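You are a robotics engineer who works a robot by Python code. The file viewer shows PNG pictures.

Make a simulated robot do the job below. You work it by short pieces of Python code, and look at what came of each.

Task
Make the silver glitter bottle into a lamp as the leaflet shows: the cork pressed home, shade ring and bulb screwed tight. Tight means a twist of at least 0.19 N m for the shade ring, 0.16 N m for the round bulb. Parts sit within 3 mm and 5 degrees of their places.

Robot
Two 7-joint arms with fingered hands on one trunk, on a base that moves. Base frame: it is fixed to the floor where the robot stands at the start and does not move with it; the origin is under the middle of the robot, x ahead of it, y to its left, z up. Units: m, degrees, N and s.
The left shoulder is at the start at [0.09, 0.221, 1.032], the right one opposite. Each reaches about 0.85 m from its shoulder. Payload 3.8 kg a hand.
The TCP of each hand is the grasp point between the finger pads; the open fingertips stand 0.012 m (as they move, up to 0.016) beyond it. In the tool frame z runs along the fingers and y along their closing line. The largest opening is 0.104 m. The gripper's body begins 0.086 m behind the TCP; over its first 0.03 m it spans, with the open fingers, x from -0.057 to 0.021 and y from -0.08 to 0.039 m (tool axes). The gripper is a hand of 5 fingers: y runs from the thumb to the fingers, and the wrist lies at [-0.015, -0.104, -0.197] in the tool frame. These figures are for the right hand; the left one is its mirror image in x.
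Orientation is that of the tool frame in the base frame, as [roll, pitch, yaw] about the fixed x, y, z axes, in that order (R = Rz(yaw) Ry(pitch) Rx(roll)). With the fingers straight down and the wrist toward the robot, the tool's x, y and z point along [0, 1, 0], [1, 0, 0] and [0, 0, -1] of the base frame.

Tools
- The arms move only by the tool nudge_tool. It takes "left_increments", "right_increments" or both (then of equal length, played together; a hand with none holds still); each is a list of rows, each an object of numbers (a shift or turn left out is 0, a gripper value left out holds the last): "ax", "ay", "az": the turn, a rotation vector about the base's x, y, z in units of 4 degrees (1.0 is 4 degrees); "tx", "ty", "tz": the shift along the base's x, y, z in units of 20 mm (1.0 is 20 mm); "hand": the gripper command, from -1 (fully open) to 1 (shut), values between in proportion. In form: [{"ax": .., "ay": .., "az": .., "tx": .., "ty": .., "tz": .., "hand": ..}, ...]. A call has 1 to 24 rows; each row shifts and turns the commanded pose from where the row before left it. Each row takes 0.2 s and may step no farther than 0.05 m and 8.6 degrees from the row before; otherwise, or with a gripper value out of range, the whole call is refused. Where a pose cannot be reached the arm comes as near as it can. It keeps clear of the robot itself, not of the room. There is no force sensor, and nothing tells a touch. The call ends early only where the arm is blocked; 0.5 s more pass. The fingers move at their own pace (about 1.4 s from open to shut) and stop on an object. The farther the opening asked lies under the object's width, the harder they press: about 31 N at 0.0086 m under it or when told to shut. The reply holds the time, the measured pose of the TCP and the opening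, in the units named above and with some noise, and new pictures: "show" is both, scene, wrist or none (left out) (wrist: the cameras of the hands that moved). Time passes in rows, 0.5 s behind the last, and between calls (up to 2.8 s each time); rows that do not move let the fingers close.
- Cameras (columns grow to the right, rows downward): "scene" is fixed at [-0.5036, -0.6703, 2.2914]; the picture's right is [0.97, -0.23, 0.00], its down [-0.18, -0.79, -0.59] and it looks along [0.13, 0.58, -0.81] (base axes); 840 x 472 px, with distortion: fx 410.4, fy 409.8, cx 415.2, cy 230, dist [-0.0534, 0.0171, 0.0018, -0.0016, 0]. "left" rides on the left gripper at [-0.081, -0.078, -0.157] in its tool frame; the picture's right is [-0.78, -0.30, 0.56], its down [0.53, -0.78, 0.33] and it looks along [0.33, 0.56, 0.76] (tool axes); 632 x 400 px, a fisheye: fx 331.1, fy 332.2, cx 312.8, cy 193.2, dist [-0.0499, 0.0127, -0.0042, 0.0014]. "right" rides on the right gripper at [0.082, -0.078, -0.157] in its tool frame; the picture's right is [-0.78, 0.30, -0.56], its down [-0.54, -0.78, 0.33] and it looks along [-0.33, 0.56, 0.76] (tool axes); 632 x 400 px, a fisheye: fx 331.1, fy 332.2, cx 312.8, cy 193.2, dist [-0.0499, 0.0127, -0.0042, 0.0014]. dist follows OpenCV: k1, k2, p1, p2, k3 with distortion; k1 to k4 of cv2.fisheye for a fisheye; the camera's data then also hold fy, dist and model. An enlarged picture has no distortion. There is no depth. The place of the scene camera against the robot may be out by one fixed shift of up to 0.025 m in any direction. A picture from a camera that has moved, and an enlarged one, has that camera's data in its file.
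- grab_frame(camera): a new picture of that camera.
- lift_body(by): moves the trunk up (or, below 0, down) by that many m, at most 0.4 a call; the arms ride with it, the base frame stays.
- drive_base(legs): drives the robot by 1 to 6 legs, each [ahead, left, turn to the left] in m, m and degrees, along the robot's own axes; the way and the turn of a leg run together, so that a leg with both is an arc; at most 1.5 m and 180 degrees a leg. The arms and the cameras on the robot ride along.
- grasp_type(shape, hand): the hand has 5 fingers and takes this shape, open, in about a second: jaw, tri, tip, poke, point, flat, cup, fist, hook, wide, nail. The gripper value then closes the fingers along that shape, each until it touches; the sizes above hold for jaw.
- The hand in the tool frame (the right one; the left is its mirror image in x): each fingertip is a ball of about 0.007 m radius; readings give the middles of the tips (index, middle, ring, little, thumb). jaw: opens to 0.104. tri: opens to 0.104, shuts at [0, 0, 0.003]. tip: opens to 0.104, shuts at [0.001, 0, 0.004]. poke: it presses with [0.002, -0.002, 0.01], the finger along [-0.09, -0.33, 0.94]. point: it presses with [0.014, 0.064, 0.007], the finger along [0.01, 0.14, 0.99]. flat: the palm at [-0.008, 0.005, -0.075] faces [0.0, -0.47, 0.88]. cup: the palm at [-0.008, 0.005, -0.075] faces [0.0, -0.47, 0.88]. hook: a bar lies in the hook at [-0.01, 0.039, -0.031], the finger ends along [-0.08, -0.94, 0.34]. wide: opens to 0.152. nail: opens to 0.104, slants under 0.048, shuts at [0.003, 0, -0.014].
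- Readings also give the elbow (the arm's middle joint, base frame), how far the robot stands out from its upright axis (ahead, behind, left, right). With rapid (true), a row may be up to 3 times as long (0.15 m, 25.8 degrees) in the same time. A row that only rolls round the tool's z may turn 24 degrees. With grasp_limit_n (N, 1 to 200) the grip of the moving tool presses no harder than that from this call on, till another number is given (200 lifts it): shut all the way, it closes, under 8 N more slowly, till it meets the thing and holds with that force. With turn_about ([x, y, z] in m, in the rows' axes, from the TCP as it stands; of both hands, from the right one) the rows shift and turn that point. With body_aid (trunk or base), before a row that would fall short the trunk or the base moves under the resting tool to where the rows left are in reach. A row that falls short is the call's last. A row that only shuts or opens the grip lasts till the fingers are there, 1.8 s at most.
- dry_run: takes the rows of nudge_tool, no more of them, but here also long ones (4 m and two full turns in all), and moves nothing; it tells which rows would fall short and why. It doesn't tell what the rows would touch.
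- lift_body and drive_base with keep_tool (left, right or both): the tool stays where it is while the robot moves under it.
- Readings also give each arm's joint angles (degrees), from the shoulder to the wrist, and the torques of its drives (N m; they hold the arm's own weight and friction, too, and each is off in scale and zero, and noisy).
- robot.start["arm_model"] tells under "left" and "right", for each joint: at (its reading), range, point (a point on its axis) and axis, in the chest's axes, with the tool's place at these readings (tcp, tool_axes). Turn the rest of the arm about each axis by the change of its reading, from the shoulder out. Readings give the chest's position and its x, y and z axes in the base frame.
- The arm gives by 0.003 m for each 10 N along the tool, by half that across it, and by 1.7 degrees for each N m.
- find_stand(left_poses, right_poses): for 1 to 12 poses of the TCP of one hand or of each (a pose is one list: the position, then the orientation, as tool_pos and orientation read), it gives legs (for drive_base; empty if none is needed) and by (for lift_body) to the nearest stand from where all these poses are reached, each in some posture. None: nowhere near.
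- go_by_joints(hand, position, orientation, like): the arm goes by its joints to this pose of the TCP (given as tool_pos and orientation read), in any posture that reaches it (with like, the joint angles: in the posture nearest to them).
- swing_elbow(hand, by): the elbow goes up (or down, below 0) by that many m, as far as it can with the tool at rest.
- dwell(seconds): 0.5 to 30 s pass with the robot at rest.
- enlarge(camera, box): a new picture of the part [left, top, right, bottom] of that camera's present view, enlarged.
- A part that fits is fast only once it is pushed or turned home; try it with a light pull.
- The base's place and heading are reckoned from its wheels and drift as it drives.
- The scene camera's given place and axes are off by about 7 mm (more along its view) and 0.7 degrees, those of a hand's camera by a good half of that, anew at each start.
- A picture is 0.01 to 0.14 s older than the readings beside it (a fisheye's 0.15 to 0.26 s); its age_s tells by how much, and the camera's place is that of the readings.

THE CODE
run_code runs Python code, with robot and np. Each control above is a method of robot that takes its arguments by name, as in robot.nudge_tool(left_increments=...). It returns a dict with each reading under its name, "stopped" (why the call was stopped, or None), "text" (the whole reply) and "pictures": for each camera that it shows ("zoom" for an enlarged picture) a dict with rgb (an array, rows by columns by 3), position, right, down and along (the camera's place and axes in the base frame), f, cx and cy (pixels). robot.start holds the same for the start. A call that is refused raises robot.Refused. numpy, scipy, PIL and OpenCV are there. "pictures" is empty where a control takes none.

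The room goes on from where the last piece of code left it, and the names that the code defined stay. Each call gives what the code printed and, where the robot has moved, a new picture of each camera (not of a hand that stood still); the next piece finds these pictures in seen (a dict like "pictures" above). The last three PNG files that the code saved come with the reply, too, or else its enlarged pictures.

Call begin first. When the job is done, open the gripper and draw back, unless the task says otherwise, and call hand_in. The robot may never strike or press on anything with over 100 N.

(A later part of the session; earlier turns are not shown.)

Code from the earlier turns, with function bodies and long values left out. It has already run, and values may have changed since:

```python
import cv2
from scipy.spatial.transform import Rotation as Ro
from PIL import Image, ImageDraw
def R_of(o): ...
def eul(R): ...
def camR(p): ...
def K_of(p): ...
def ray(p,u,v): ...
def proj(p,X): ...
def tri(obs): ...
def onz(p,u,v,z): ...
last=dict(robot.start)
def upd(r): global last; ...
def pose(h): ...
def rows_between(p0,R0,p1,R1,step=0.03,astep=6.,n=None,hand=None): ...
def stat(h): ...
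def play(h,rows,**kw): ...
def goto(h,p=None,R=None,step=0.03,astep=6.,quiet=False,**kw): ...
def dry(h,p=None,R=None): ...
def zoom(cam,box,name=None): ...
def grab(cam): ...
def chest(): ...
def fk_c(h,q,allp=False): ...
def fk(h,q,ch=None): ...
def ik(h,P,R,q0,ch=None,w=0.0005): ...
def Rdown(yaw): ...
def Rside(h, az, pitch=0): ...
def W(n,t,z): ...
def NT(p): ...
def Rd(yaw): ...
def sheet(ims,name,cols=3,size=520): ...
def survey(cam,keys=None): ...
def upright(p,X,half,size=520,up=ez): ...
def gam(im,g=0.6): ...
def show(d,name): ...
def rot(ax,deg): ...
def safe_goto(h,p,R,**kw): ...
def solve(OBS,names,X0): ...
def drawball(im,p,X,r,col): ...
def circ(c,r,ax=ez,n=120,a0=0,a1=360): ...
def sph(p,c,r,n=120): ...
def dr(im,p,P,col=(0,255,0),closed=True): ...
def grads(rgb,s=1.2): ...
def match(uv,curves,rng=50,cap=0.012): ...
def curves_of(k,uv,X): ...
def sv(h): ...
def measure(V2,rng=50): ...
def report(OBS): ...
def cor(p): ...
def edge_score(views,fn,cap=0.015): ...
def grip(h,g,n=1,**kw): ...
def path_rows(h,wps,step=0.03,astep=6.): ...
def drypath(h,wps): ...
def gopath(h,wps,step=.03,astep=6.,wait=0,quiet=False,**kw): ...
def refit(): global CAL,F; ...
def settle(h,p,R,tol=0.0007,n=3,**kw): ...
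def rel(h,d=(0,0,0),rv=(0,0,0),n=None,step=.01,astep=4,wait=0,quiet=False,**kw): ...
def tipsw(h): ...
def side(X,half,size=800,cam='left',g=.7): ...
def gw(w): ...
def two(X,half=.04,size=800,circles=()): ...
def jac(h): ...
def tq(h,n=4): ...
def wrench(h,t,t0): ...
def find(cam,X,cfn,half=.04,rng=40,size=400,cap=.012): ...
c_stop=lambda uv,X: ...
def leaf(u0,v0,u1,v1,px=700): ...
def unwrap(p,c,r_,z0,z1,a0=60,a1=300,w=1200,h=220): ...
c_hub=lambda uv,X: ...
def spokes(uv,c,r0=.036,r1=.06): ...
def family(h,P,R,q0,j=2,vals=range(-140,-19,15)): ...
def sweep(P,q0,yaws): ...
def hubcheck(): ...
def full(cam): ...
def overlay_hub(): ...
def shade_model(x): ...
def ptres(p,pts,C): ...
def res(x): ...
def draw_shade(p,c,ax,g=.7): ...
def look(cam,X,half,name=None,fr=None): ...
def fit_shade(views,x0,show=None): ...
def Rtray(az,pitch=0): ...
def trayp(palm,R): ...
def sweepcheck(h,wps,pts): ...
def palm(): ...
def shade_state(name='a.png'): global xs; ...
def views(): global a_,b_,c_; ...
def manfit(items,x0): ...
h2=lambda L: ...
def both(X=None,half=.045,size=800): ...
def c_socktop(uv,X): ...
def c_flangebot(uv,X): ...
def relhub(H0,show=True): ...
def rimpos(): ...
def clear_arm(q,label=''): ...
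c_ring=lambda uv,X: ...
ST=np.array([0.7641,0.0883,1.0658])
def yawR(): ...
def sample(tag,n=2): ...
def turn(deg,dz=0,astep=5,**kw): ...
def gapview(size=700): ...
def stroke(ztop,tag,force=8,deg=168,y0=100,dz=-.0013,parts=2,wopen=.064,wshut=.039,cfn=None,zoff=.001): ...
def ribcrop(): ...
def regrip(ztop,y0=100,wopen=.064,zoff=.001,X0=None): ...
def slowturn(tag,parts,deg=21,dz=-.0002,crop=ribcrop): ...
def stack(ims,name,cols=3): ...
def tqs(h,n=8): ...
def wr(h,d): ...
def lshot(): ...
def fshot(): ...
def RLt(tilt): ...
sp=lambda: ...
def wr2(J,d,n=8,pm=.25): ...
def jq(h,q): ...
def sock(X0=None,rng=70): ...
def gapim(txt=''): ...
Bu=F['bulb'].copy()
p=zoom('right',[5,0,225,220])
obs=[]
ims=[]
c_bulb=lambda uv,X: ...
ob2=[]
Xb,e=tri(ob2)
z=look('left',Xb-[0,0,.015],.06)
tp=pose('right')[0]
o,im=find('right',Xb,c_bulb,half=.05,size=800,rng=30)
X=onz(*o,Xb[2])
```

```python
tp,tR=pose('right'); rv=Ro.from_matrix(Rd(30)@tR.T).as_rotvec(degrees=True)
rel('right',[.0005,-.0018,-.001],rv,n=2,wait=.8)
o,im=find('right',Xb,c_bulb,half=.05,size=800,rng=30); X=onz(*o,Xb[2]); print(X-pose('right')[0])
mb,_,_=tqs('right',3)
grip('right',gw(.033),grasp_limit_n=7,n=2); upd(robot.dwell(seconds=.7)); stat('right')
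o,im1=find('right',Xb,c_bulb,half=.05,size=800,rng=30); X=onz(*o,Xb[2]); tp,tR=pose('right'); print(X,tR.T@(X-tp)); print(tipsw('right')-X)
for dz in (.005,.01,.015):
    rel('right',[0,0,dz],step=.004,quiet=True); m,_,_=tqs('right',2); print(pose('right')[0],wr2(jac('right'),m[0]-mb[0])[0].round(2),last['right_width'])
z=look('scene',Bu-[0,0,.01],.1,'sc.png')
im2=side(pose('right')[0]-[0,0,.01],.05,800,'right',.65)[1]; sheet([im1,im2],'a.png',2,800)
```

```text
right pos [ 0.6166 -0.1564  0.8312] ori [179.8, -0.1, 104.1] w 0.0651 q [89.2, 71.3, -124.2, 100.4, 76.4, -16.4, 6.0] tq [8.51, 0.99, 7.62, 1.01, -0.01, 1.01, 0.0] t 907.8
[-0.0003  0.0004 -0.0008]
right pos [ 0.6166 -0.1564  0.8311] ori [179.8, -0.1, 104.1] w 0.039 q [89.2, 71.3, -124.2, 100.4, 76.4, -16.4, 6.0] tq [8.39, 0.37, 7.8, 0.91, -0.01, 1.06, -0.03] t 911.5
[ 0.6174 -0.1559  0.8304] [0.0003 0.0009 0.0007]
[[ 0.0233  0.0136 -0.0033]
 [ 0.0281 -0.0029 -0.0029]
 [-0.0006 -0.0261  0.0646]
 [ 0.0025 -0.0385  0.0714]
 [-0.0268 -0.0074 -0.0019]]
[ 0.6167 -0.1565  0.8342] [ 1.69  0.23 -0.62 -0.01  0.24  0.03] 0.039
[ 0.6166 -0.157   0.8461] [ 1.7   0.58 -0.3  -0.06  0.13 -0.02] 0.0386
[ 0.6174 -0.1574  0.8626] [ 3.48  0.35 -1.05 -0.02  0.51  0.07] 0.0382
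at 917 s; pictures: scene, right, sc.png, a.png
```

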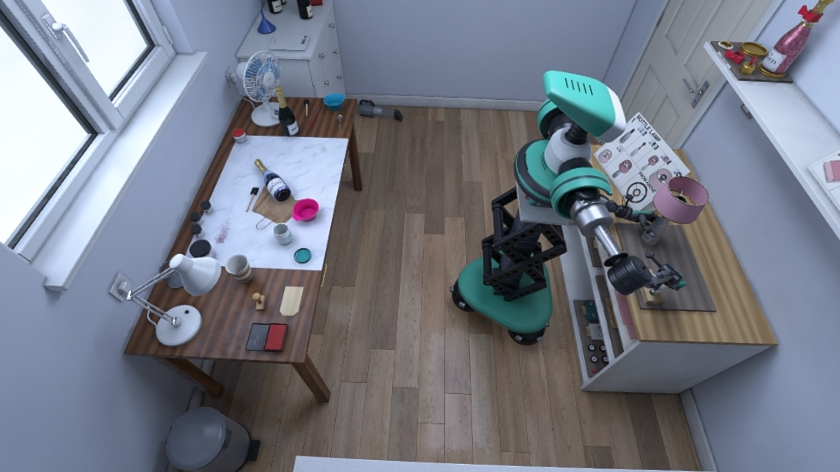

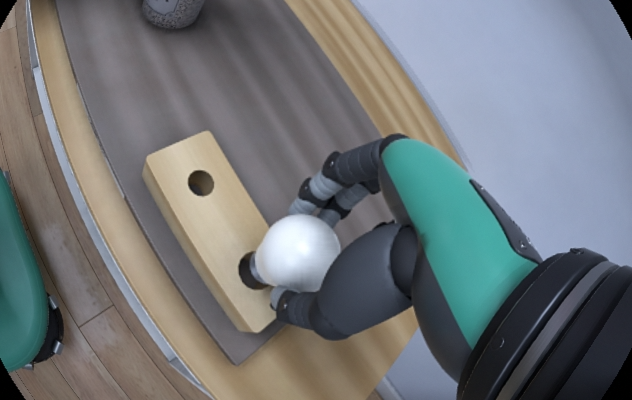

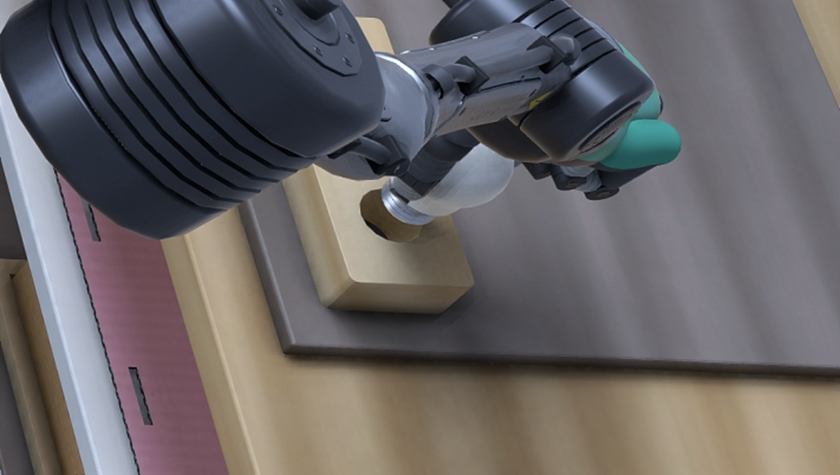

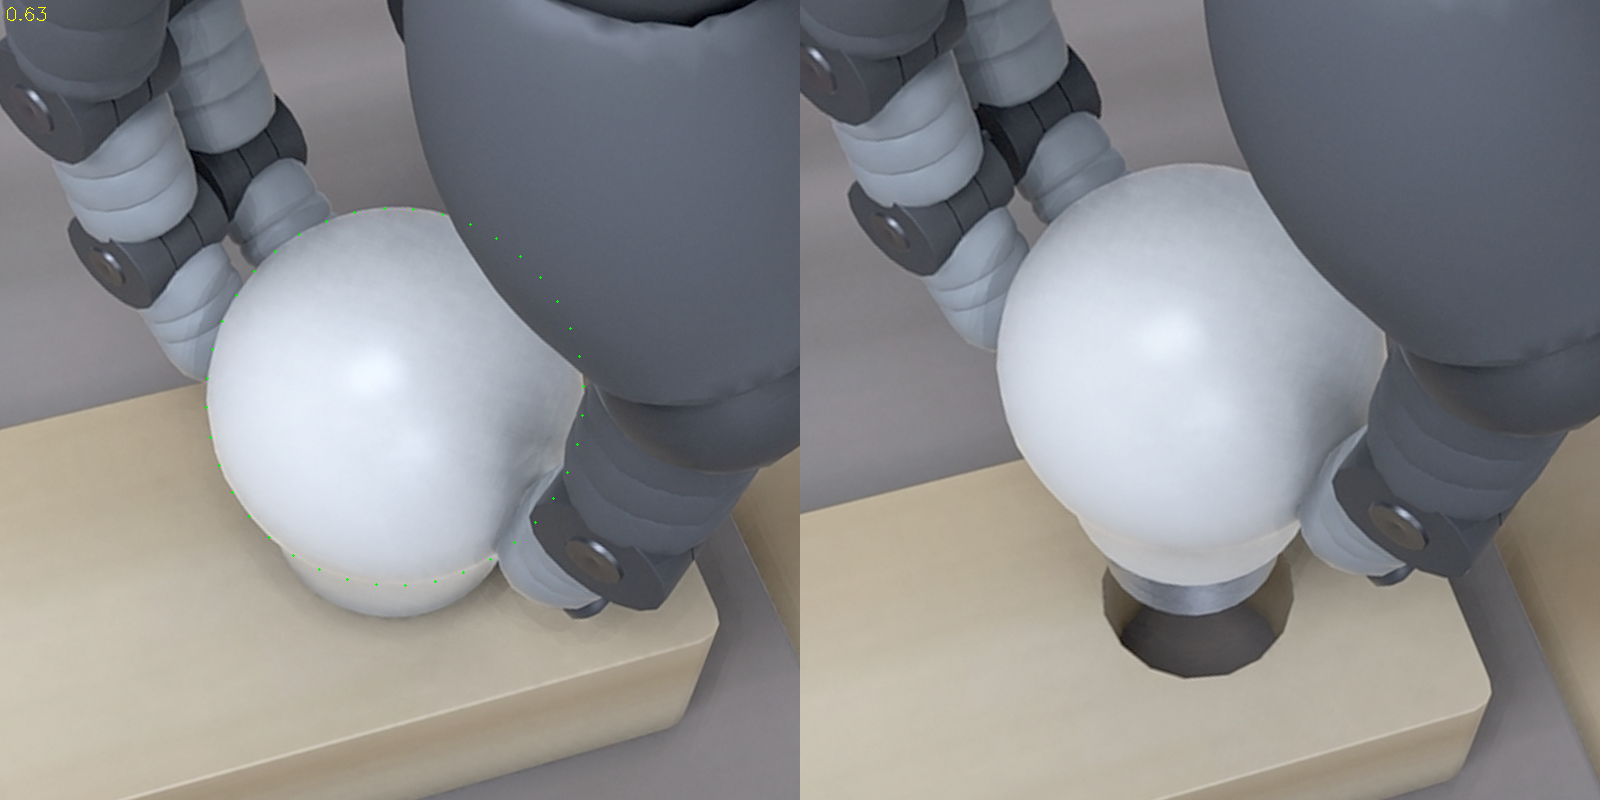

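```python
PV=W(.76,.07,.91)
gopath('right',[(np.r_[Bu[:2],.91],Rd(30)),(PV,Rd(0))],step=.015,wait=.9)
VB=[]
def bview(size=800,half=.045):
    tp,tR=pose('right'); uv,im=side(tp-[0,0,.02],half,size,'left',.7); VB.append((uv,tp,tR))
    im2=im.copy(); dr(im2,uv,sph(uv,tp,.0234)); dr(im2,uv,np.array([tp,tp+tR[:,2]*.06]),(255,0,0),False); return im2
ims=[bview()]
turn(90,astep=6); upd(robot.dwell(seconds=.9)); stat('right'); ims.append(bview())
sheet(ims,'a.png',2,800)
```

```text
right pos [ 0.7496 -0.1463  0.9087] ori [-179.8, -0.1, 73.6] w 0.0392 q [91.3, 52.9, -111.8, 90.2, 55.4, -41.5, 58.2] tq [11.9, 0.17, 8.48, 0.07, -0.34, 0.59, -0.06] t 921.3
right pos [ 0.7497 -0.1465  0.9088] ori [179.8, 0.0, 163.4] w 0.039 q [78.4, 33.0, -89.0, 36.2, 126.7, -76.8, -95.8] tq [13.96, 0.96, 5.47, 0.64, 0.65, -0.09, 0.02] t 925.7
at 926 s; pictures: scene, right, a.png
```

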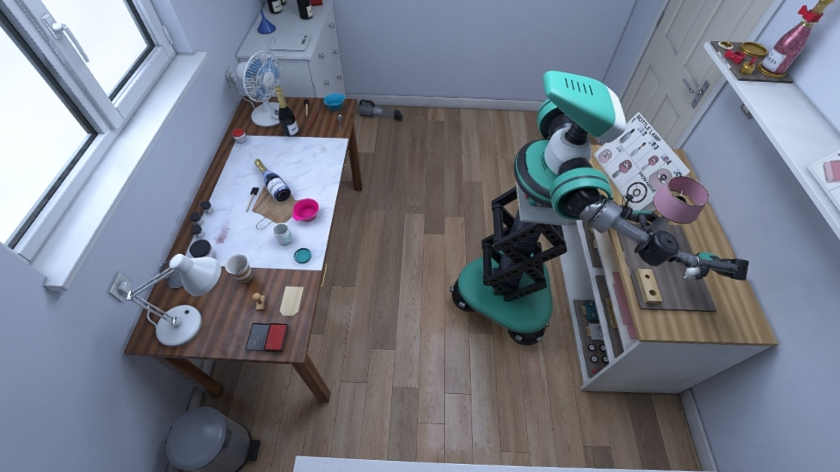

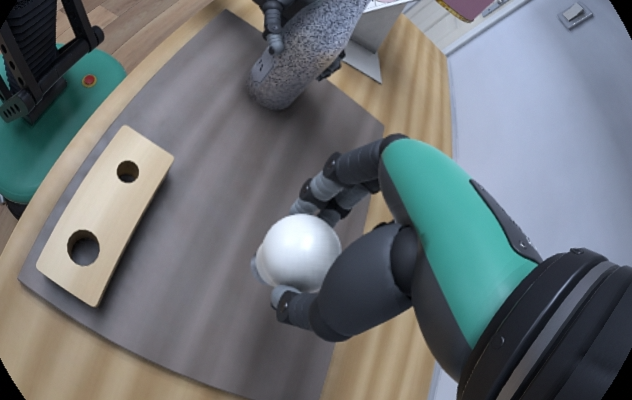

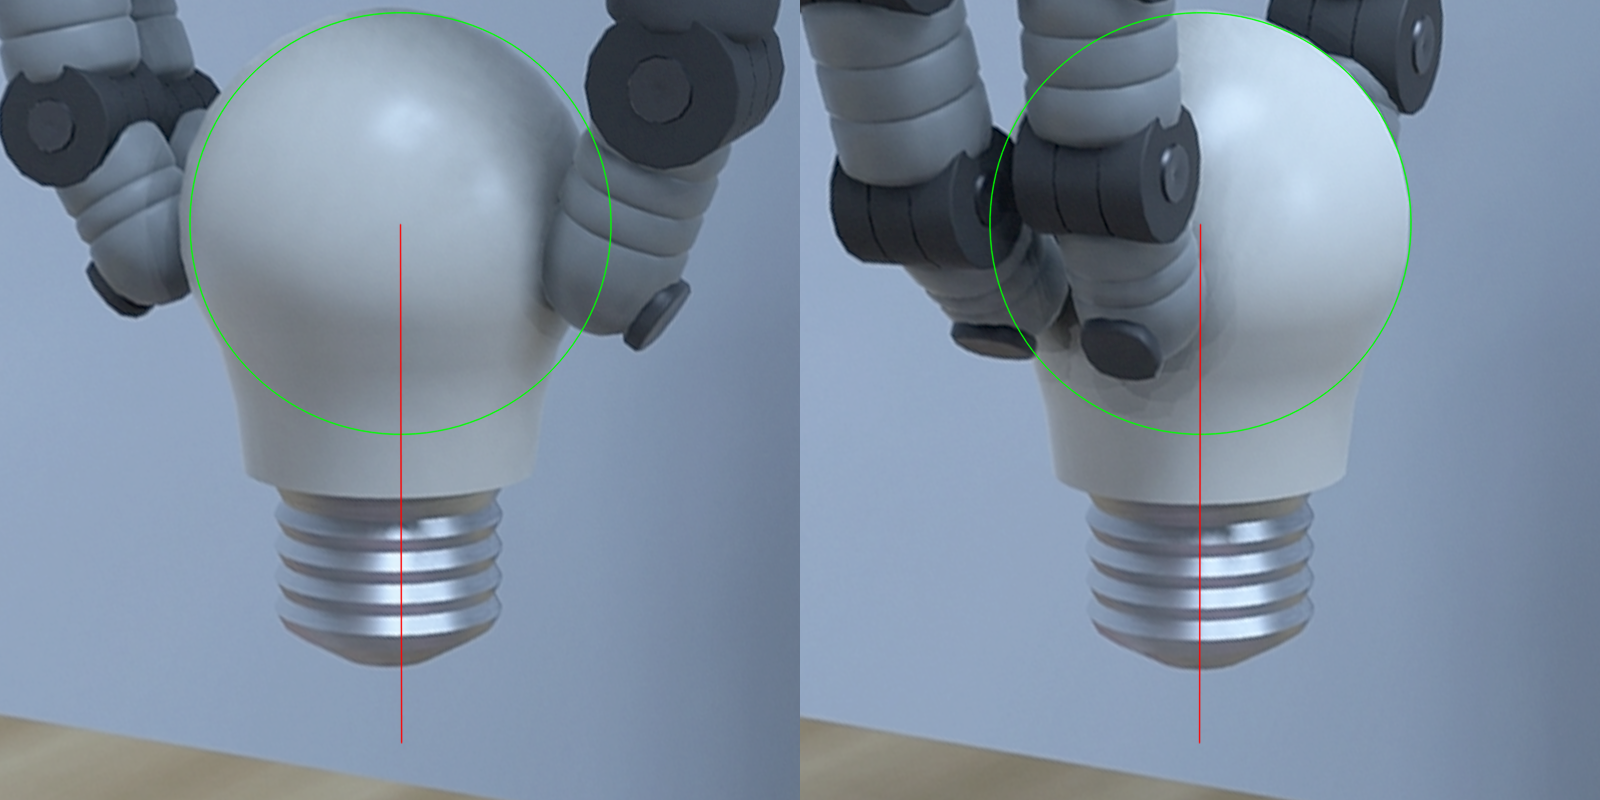

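```python
clear_arm(last['right_joint angles'])
gopath('right',[(PV+[0,0,.02],Rd(30)),(W(.72,.07,1.20),Rd(30)),(np.r_[ST[:2],1.20],Rd(30))],step=.02,wait=.9)
o,im1=find('right',ST,c_stop,half=.06,size=700,rng=30); X=onz(*o,ST[2]); print('socket',X)
tp,tR=pose('right'); o,im2=find('right',tp,c_bulb,half=.05,size=700,rng=30); print('bulb',tR.T@(onz(*o,tp[2])-tp))
sheet([im1,im2],'a.png',2,700)
```

```text
[ 78.  33. -89.  36. 127. -77. -96.] elbow [ 0.4544 -0.0239  1.1858] to shade: forearm axis 0.252 wrist 0.261 cam 0.228
right pos [0.7619 0.0969 1.1995] ori [-179.8, 0.0, 103.7] w 0.0377 q [120.2, 33.6, -100.0, 94.8, 93.3, -62.1, 34.2] tq [12.15, -0.91, 8.53, -2.07, -0.34, 0.93, 0.01] t 934.8
socket [0.7634 0.0979 1.0658]
bulb [-0.0018  0.0006 -0.    ]
at 935 s; pictures: scene, right, a.png
```

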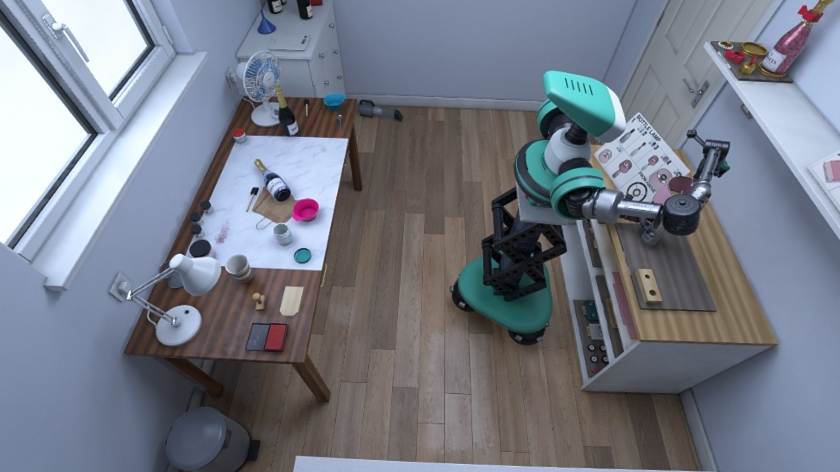

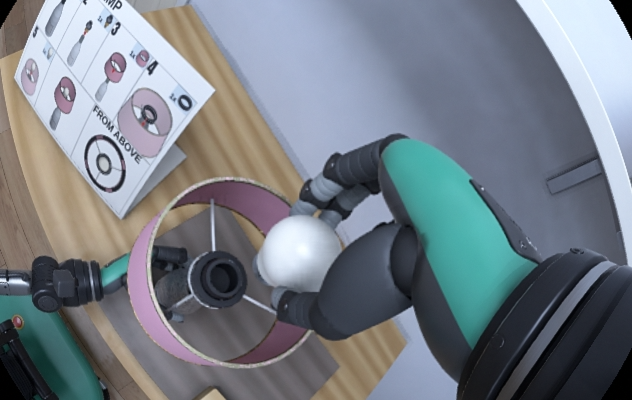

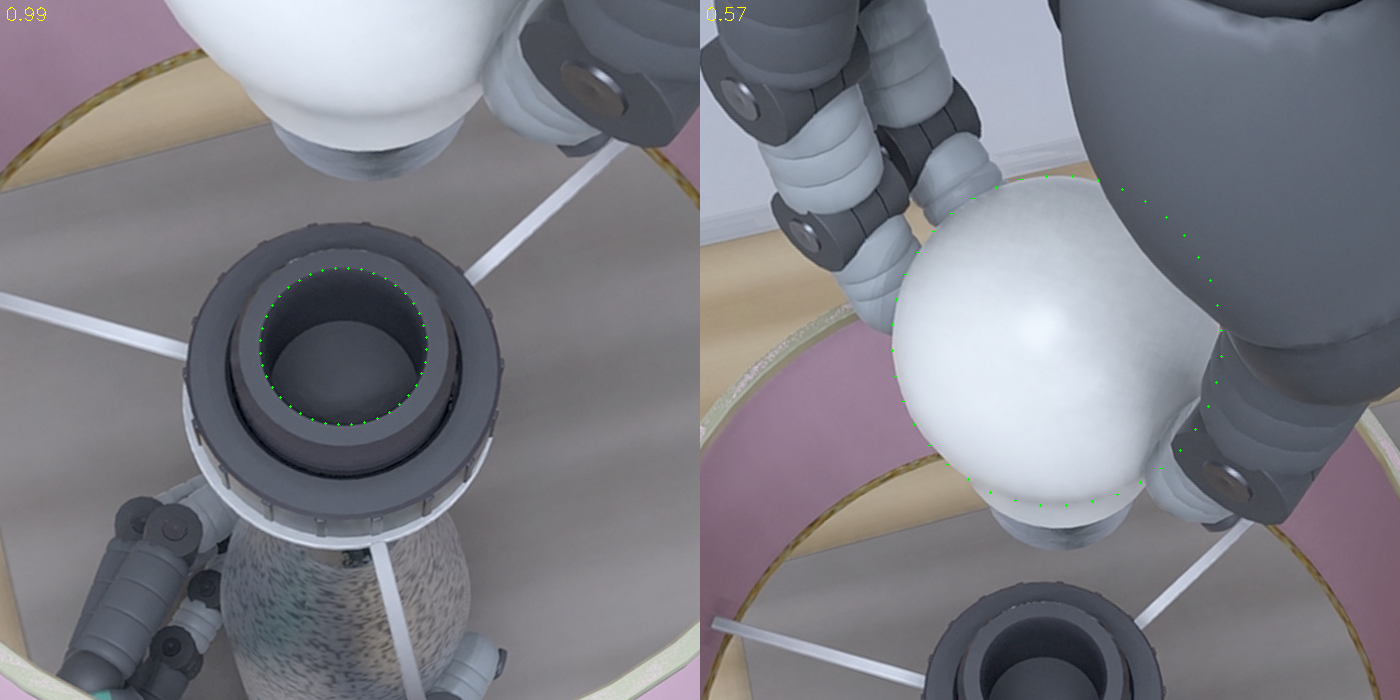

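```python
ST[:2]=(ST[:2]+X[:2])/2; print(ST)
off=Rd(100)@np.array([-.0006,.0007,0])
gopath('right',[(np.r_[ST[:2],1.17]-off,Rd(100)),(np.r_[ST[:2],1.135]-off,Rd(100))],step=.012,wait=.9)
o,im1=find('right',ST,c_stop,half=.06,size=700,rng=20); X=onz(*o,ST[2]); print('socket',X)
tp=pose('right')[0]; X=(X+ST)/2
rel('right',np.r_[X[:2]-off[:2]-tp[:2],1.1185-tp[2]],n=4,wait=.9)
uv,uv2=both(ST+[0,0,.005],.035)
```

```text
[0.7627 0.0976 1.0658]
right pos [0.7624 0.0961 1.1356] ori [179.9, 0.0, 173.3] w 0.0385 q [98.1, 25.5, -84.7, 67.2, 122.8, -78.7, -58.2] tq [13.94, -0.2, 8.23, 0.29, 0.51, 0.52, 0.0] t 939.1
socket [0.7633 0.0991 1.0658]
right pos [0.7604 0.0991 1.1185] ori [179.9, 0.0, 173.3] w 0.0385 q [96.4, 26.0, -84.9, 68.7, 121.8, -77.1, -58.3] tq [14.0, -0.25, 8.52, 0.21, 0.56, 0.52, -0.03] t 941.2
at 941 s; pictures: scene, right, a.png
```

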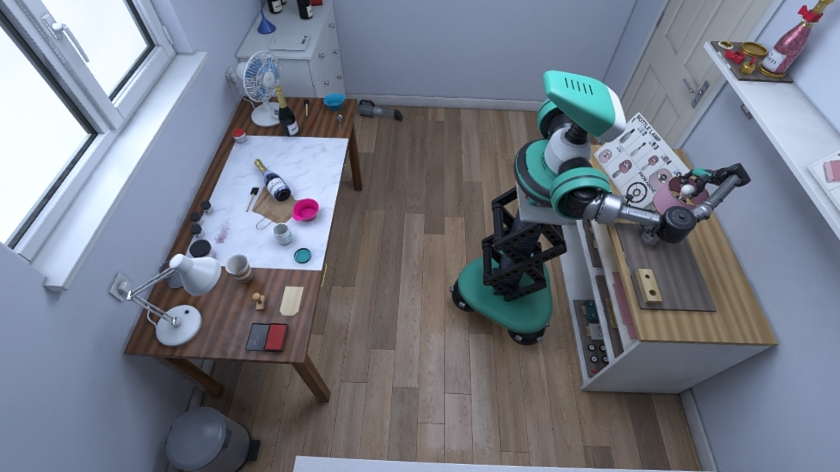

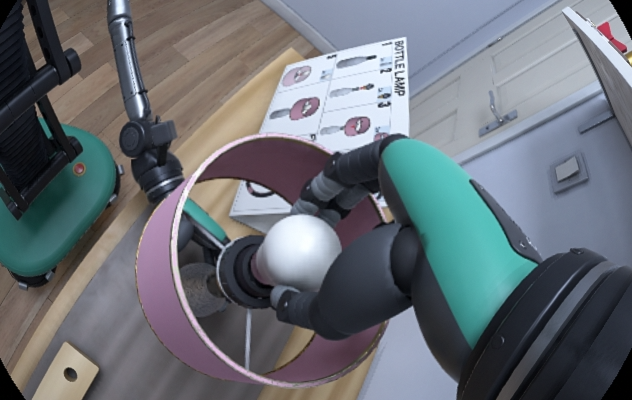

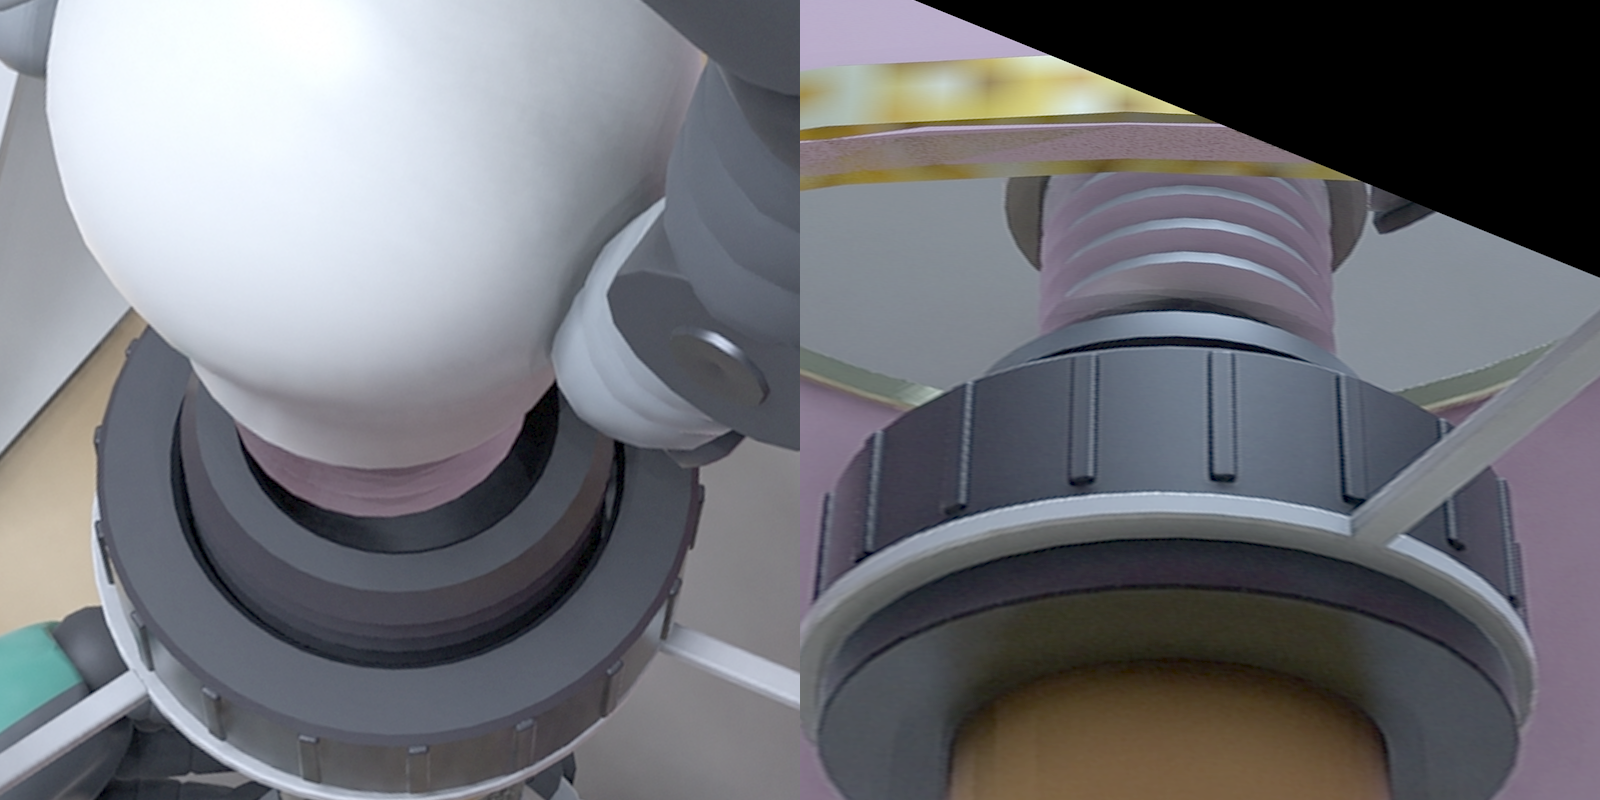

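```python
def fixxy(uv,uv2,d1,d2):
    A=np.array([uv['right'][:2],uv2['right'][:2]]); return np.linalg.solve(A,-np.array([d1,d2]))
d=fixxy(uv,uv2,-.0016,.0016); print(d,uv['right'],uv2['right'])
rel('right',[d[0],d[1],-.001],n=2,wait=.9)
uv,uv2=both(ST+[0,0,.005],.035)
```

```text
[ 0.0024 -0.0002] [ 0.5999 -0.8001  0.    ] [-0.736 -0.677  0.   ]
right pos [0.7631 0.0994 1.1168] ori [179.9, 0.0, 173.3] w 0.0389 q [96.4, 25.6, -84.8, 68.0, 121.7, -77.3, -58.6] tq [13.67, 0.04, 8.43, 0.47, 0.56, 0.55, -0.01] t 943.0
at 943 s; pictures: scene, a.png
```

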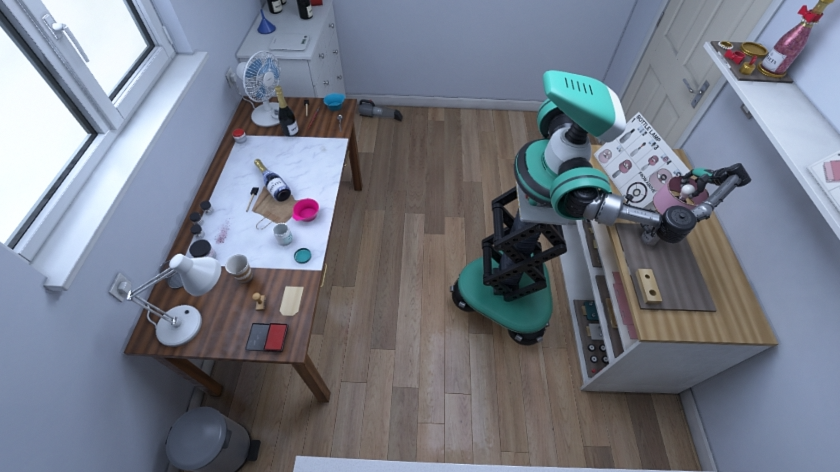

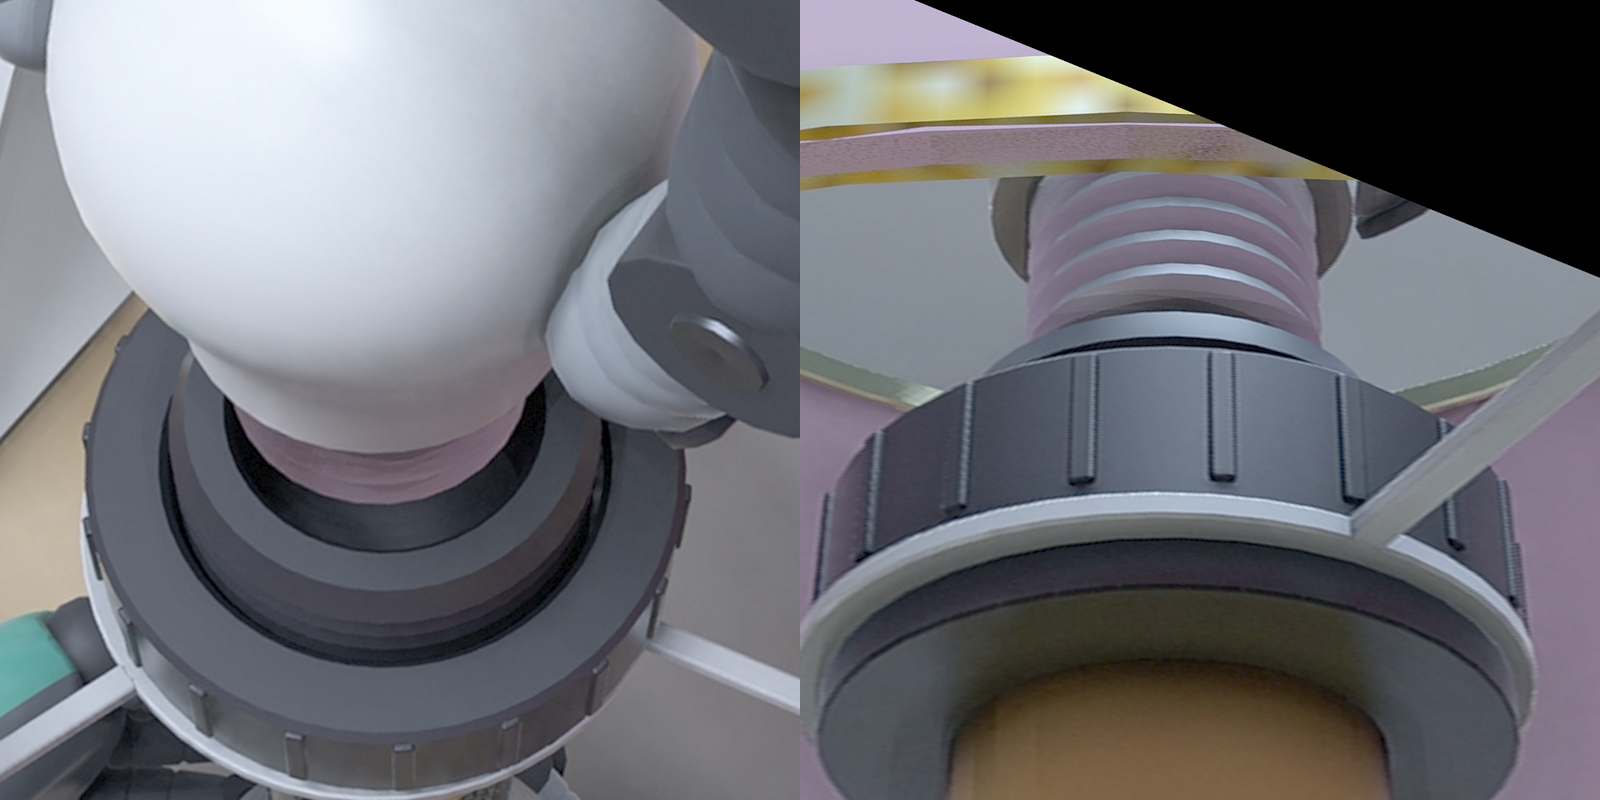

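```python
def bv(txt='',size=460):
    im=side(ST+[0,0,.008],.024,size,'left',.55)[1]; cv2.putText(im,txt,(5,22),0,.7,(0,255,0),2); return im
rel('right',[.0004,0,-.002],n=2,quiet=True)
mb,_,_=tqs('right',4); ims=[bv('%.4f'%pose('right')[0][2])]
for i in range(7):
    rel('right',[0,0,-.002],n=2,quiet=True); m,s,y=tqs('right',3); w=wr2(jac('right'),m[0]-mb[0])[0]; tp=pose('right')[0]
    print(tp,w.round(2),last['right_width']); ims.append(bv('%.4f %.1fN'%(tp[2],-w[2])))
    if w[2]<-1.8: break
sheet(ims,'a.png',4,460)
Image.fromarray(side(ST+[0,0,.012],.04,700,'right',.6)[1]).save('b.png')
```

```text
[0.7653 0.0984 1.1141] [-0.94  0.24 -0.01 -0.03 -0.19 -0.09] 0.0394
[0.7647 0.099  1.1114] [ 0.25  0.26 -0.17 -0.06  0.01  0.01] 0.0394
[0.7655 0.0978 1.1087] [-0.71  0.12 -0.14 -0.01 -0.24 -0.11] 0.0395
[0.7664 0.1002 1.1078] [-0.88  0.1  -0.27  0.02 -0.22 -0.11] 0.0395
[0.7653 0.0978 1.1052] [-0.44  0.61  0.13 -0.06 -0.16 -0.08] 0.0384
[0.7654 0.0998 1.1045] [-0.    0.2  -0.85  0.05 -0.19 -0.11] 0.0392
[0.7643 0.0985 1.1033] [ 0.55  0.56 -2.99 -0.03 -0.08 -0.05] 0.0394
at 961 s; pictures: scene, right, a.png, b.png
```

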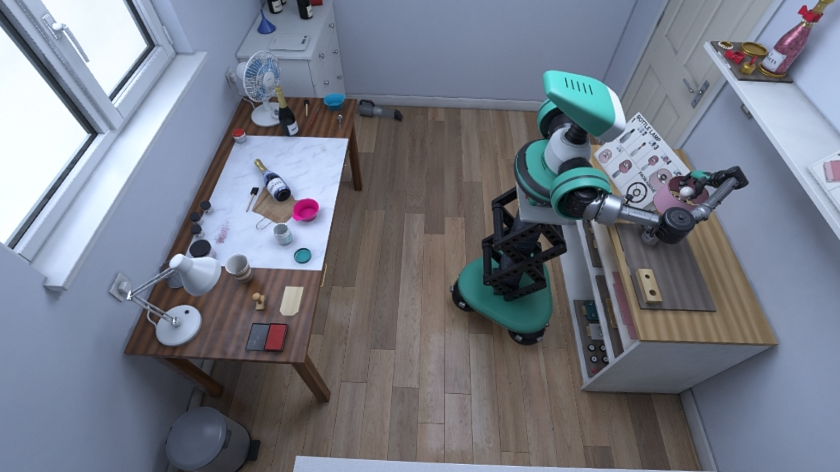

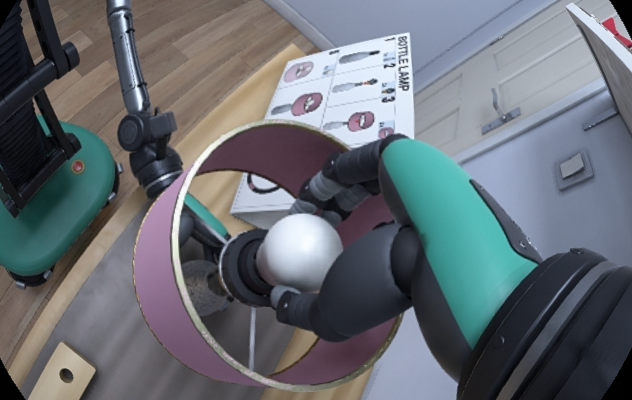

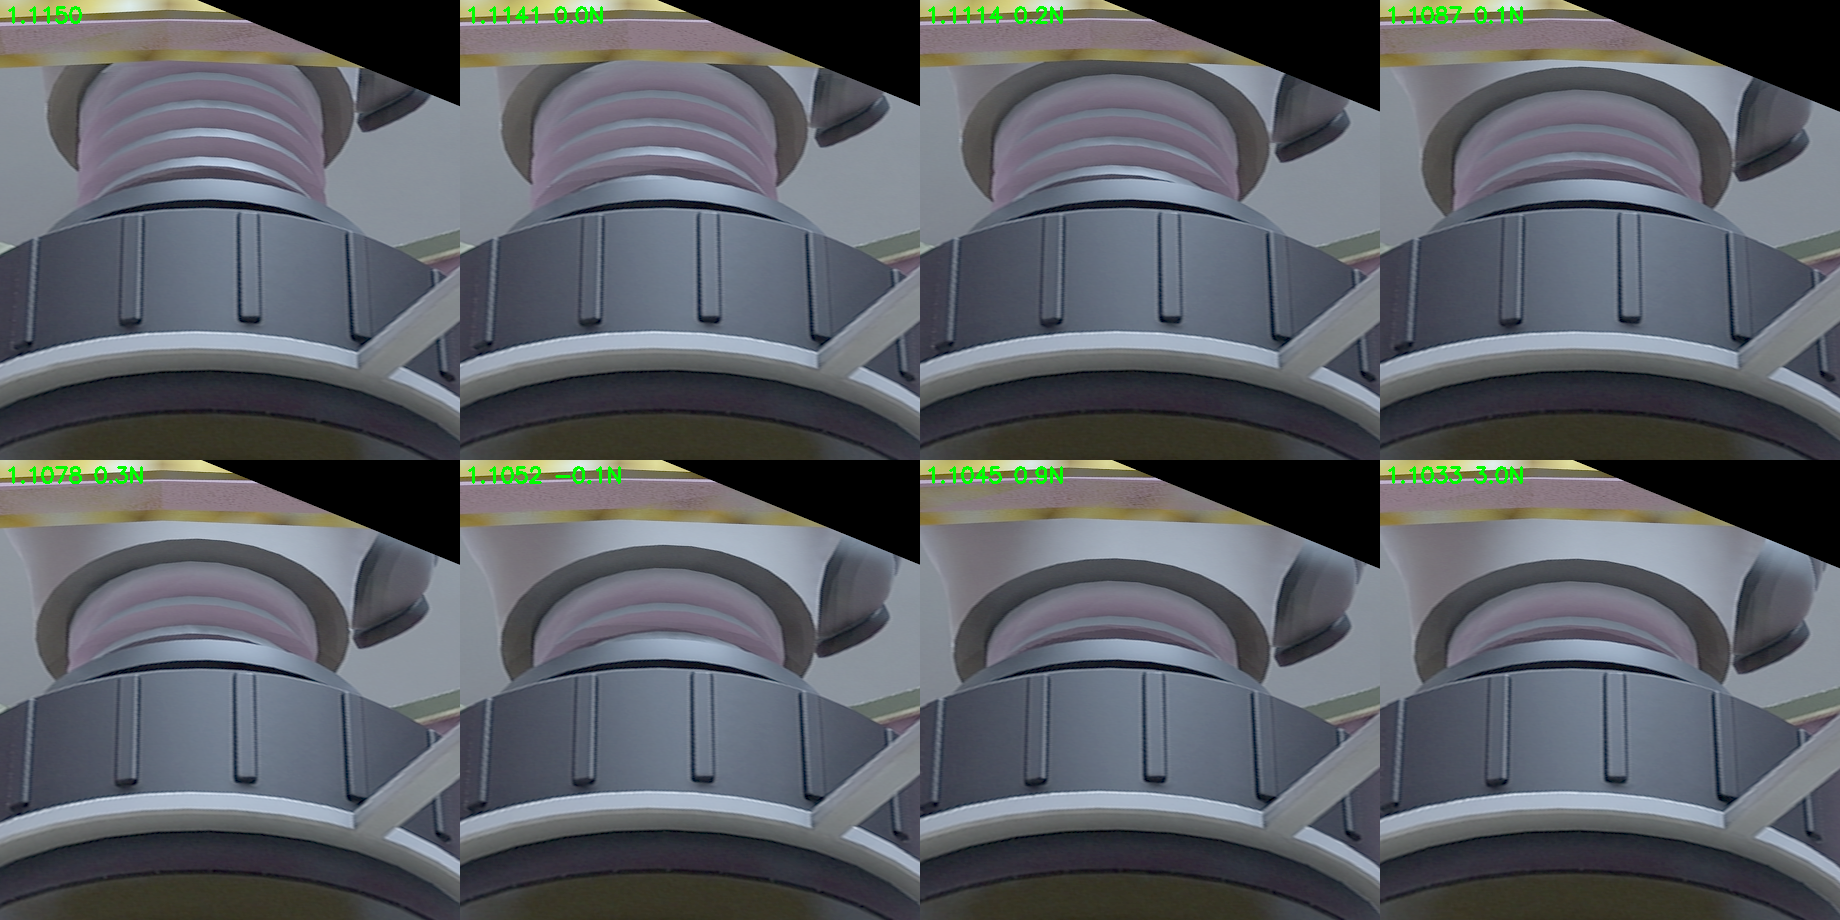

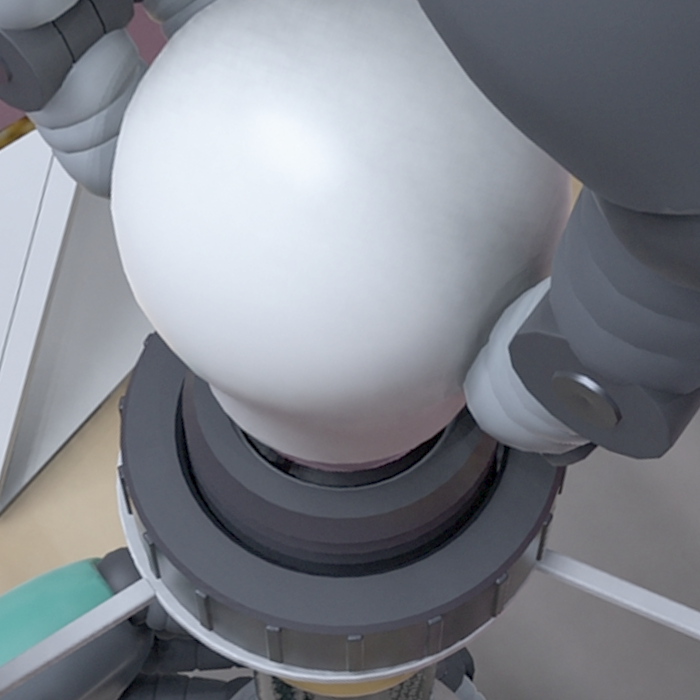

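```python
rel('right',[-.0009,-.0008,.0003],n=2,wait=.6)
ims=[bv('start')]
for i in range(4):
    r=turn(-42,-.0004,astep=5); s=sample('b1',2); print(round(s['yaw'],1),s['p'],s['tR'].round(2),s['w']); ims.append(bv('%d'%s['yaw']))
    if r['stopped']: break
ims.append(side(ST+[0,0,.012],.04,460,'right',.6)[1])
sheet(ims,'a.png',3,560)
```

```text
right pos [0.7644 0.0985 1.1027] ori [179.9, 0.1, 173.3] w 0.0391 q [94.7, 25.6, -84.8, 68.0, 120.9, -76.3, -59.3] tq [12.38, -0.3, 6.8, 0.31, 0.15, 0.52, -0.1] t 962.0
57.8 [0.7643 0.0983 1.1003] [13.45 -0.82 10.31 -0.74  0.06  1.55  0.01] 0.0374
15.9 [0.7641 0.0988 1.0993] [13.37  0.38 10.24 -2.31 -0.73  0.86  0.05] 0.0375
-26.0 [0.7649 0.0991 1.0996] [14.31  1.8   9.41 -2.91 -1.17 -0.29  0.07] 0.036
-68.1 [0.7647 0.0988 1.1002] [14.76  2.97  7.   -2.85 -0.91 -1.04  0.09] 0.0361
at 975 s; pictures: scene, right, a.png
```

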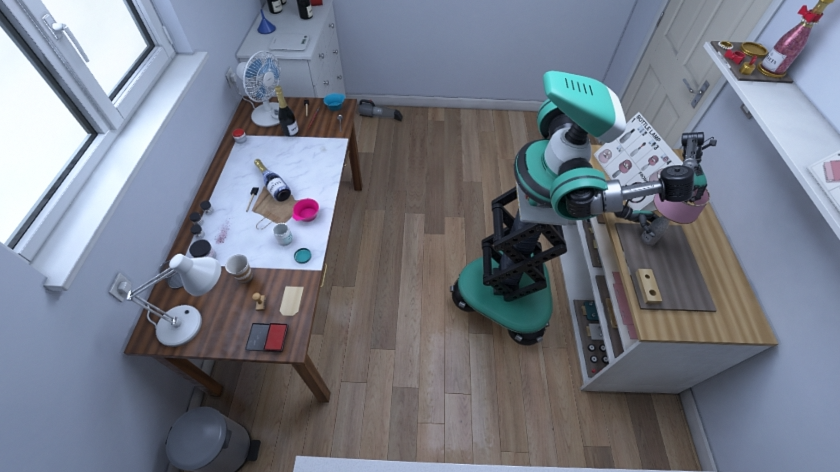

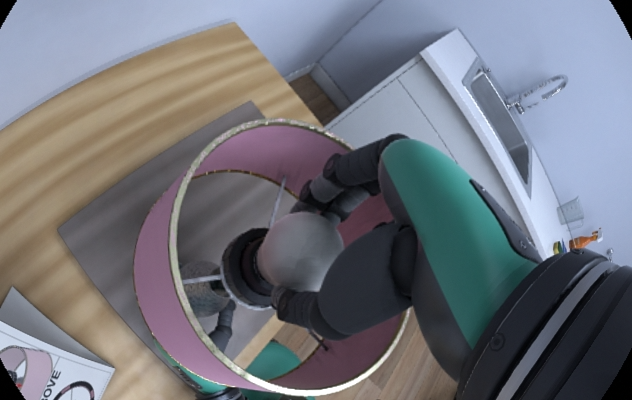

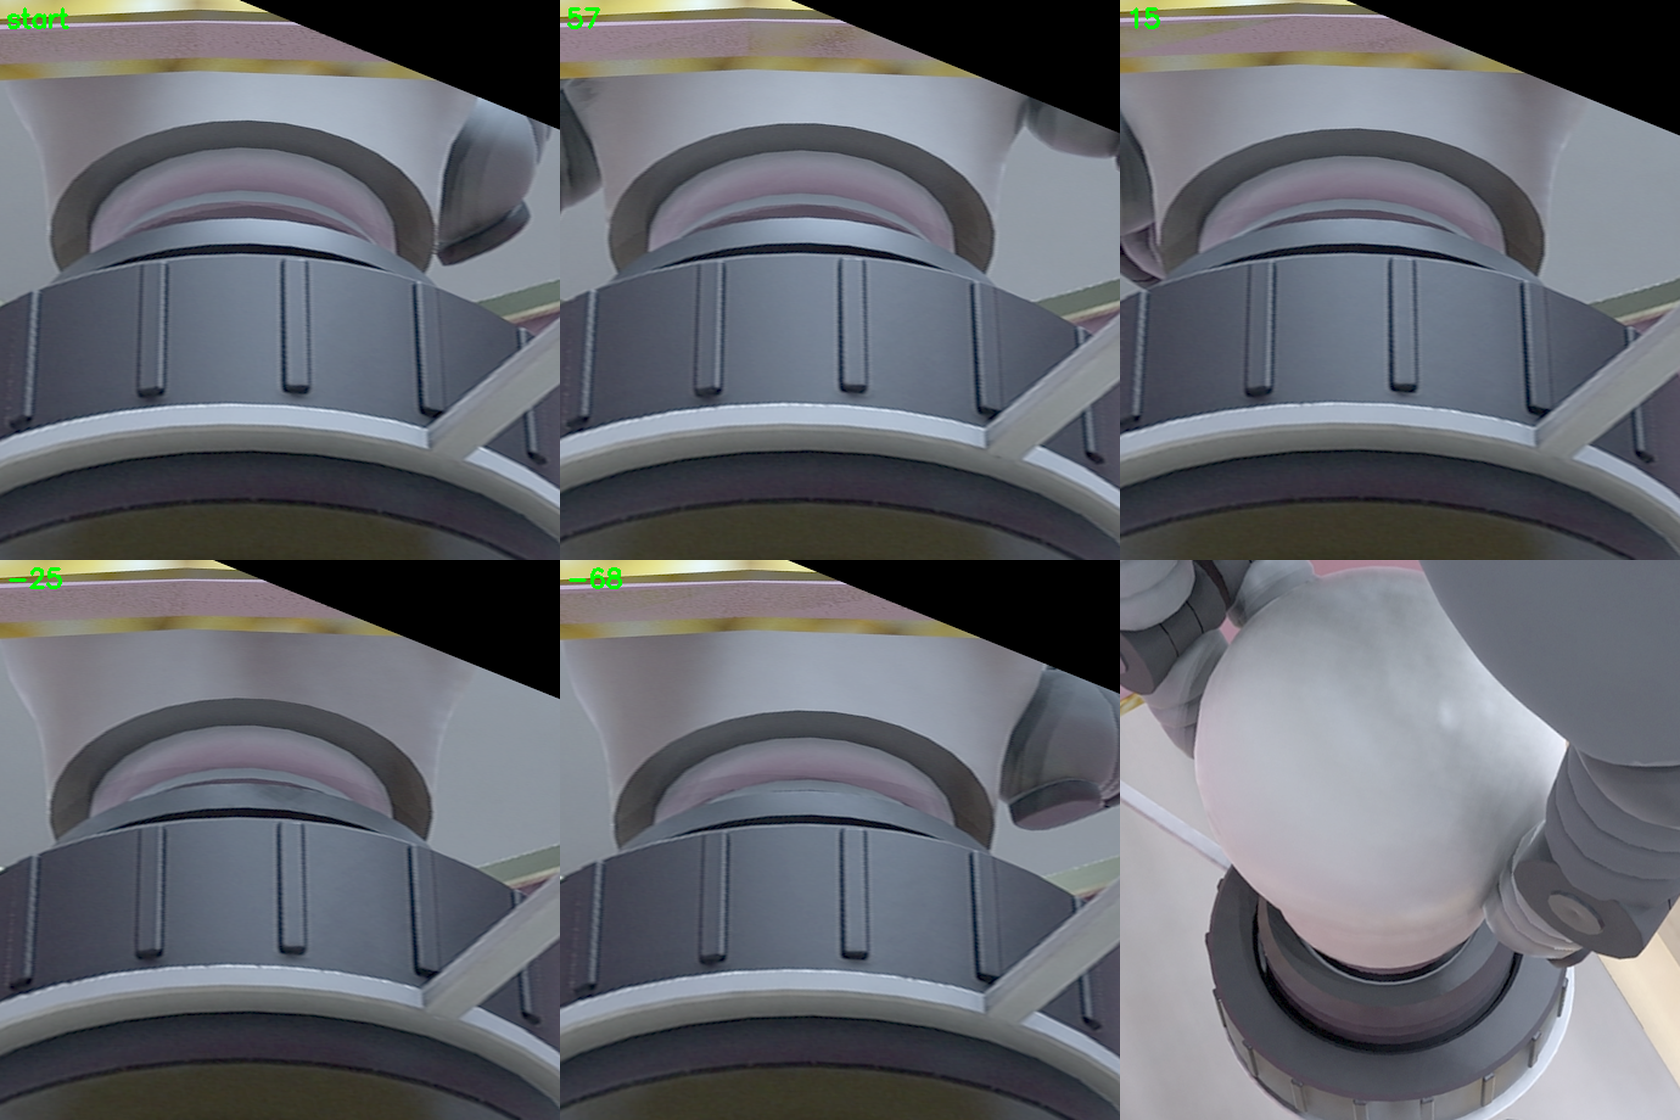

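```python
BC=np.array([ST[0],ST[1],1.1035]); BZ=[]
def bregrip(y0=100):
    global BC
    grip('right',gw(.060),n=1); upd(robot.dwell(seconds=.6))
    o1,_=find('right',BC,c_bulb,half=.045,size=500,rng=30)
    turn(y0-yawR(),astep=8); upd(robot.dwell(seconds=.8))
    o2,im=find('right',BC,c_bulb,half=.045,size=500,rng=30)
    X,e=tri([o1,o2]); print('bulb',X,e,'tcp',pose('right')[0]); assert np.linalg.norm(X-BC)<.006
    BC=X; BZ.append(X[2]); tp=pose('right')[0]; d=X+[0,0,.003]-tp
    rel('right',d*[.8,.8,1],n=2,quiet=True); return im
def bstroke(tag,parts=4,deg=168,force=7):
    grip('right',gw(.034),grasp_limit_n=force,n=2); upd(robot.dwell(seconds=.5)); ims=[]
    for i in range(parts):
        r=turn(-deg/parts,-.0019*deg/168/parts,astep=5); s=sample(tag,1); print('  ',round(s['yaw'],1),s['p'],s['tR'].round(2),s['w'])
        if r['stopped']: break
        if i in (parts//2-1,parts-1): ims.append(bv('%s %d'%(tag,s['yaw'])))
    BC[2]-=.0019*deg/168
    return ims
ims=[]
for k in (2,3):
    ims.append(bregrip()); ims+=bstroke('b%d'%k)
sheet(ims,'a.png',3,560)
```

```text
bulb [0.7631 0.1004 1.1042] [0.0003, 0.0003] tcp [0.7643 0.0986 1.1013]
   57.9 [0.7634 0.0993 1.1046] [14.23  0.05 10.92 -1.16  0.06  1.4   0.07] 0.0385
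   16.0 [0.7622 0.1006 1.1048] [12.93 -0.12  9.12 -2.02 -0.51  0.42 -0.02] 0.0385
   -25.8 [0.7627 0.1005 1.1047] [13.24  1.38  8.66 -2.8  -0.86 -0.3   0.06] 0.0377
   -67.9 [0.7644 0.099  1.1034] [11.83  1.56  5.41 -2.51 -0.5  -0.44 -0.  ] 0.038
bulb [0.7629 0.0994 1.1011] [0.0003, 0.0003] tcp [0.7639 0.0988 1.1027]
   58.0 [0.7617 0.1002 1.1024] [15.26 -0.11 12.76 -1.11  0.24  2.02  0.1 ] 0.0384
   15.8 [0.7622 0.0997 1.1015] [14.71  0.79 11.58 -3.08 -0.94  0.97  0.06] 0.0383
   -26.0 [0.7627 0.1012 1.1012] [14.22  1.69  8.86 -3.2  -1.11 -0.34  0.03] 0.039
   -68.2 [0.7615 0.1003 1.1018] [14.37  3.42  6.44 -3.   -0.74 -1.48  0.  ] 0.0374
at 1019 s; pictures: scene, a.png
```

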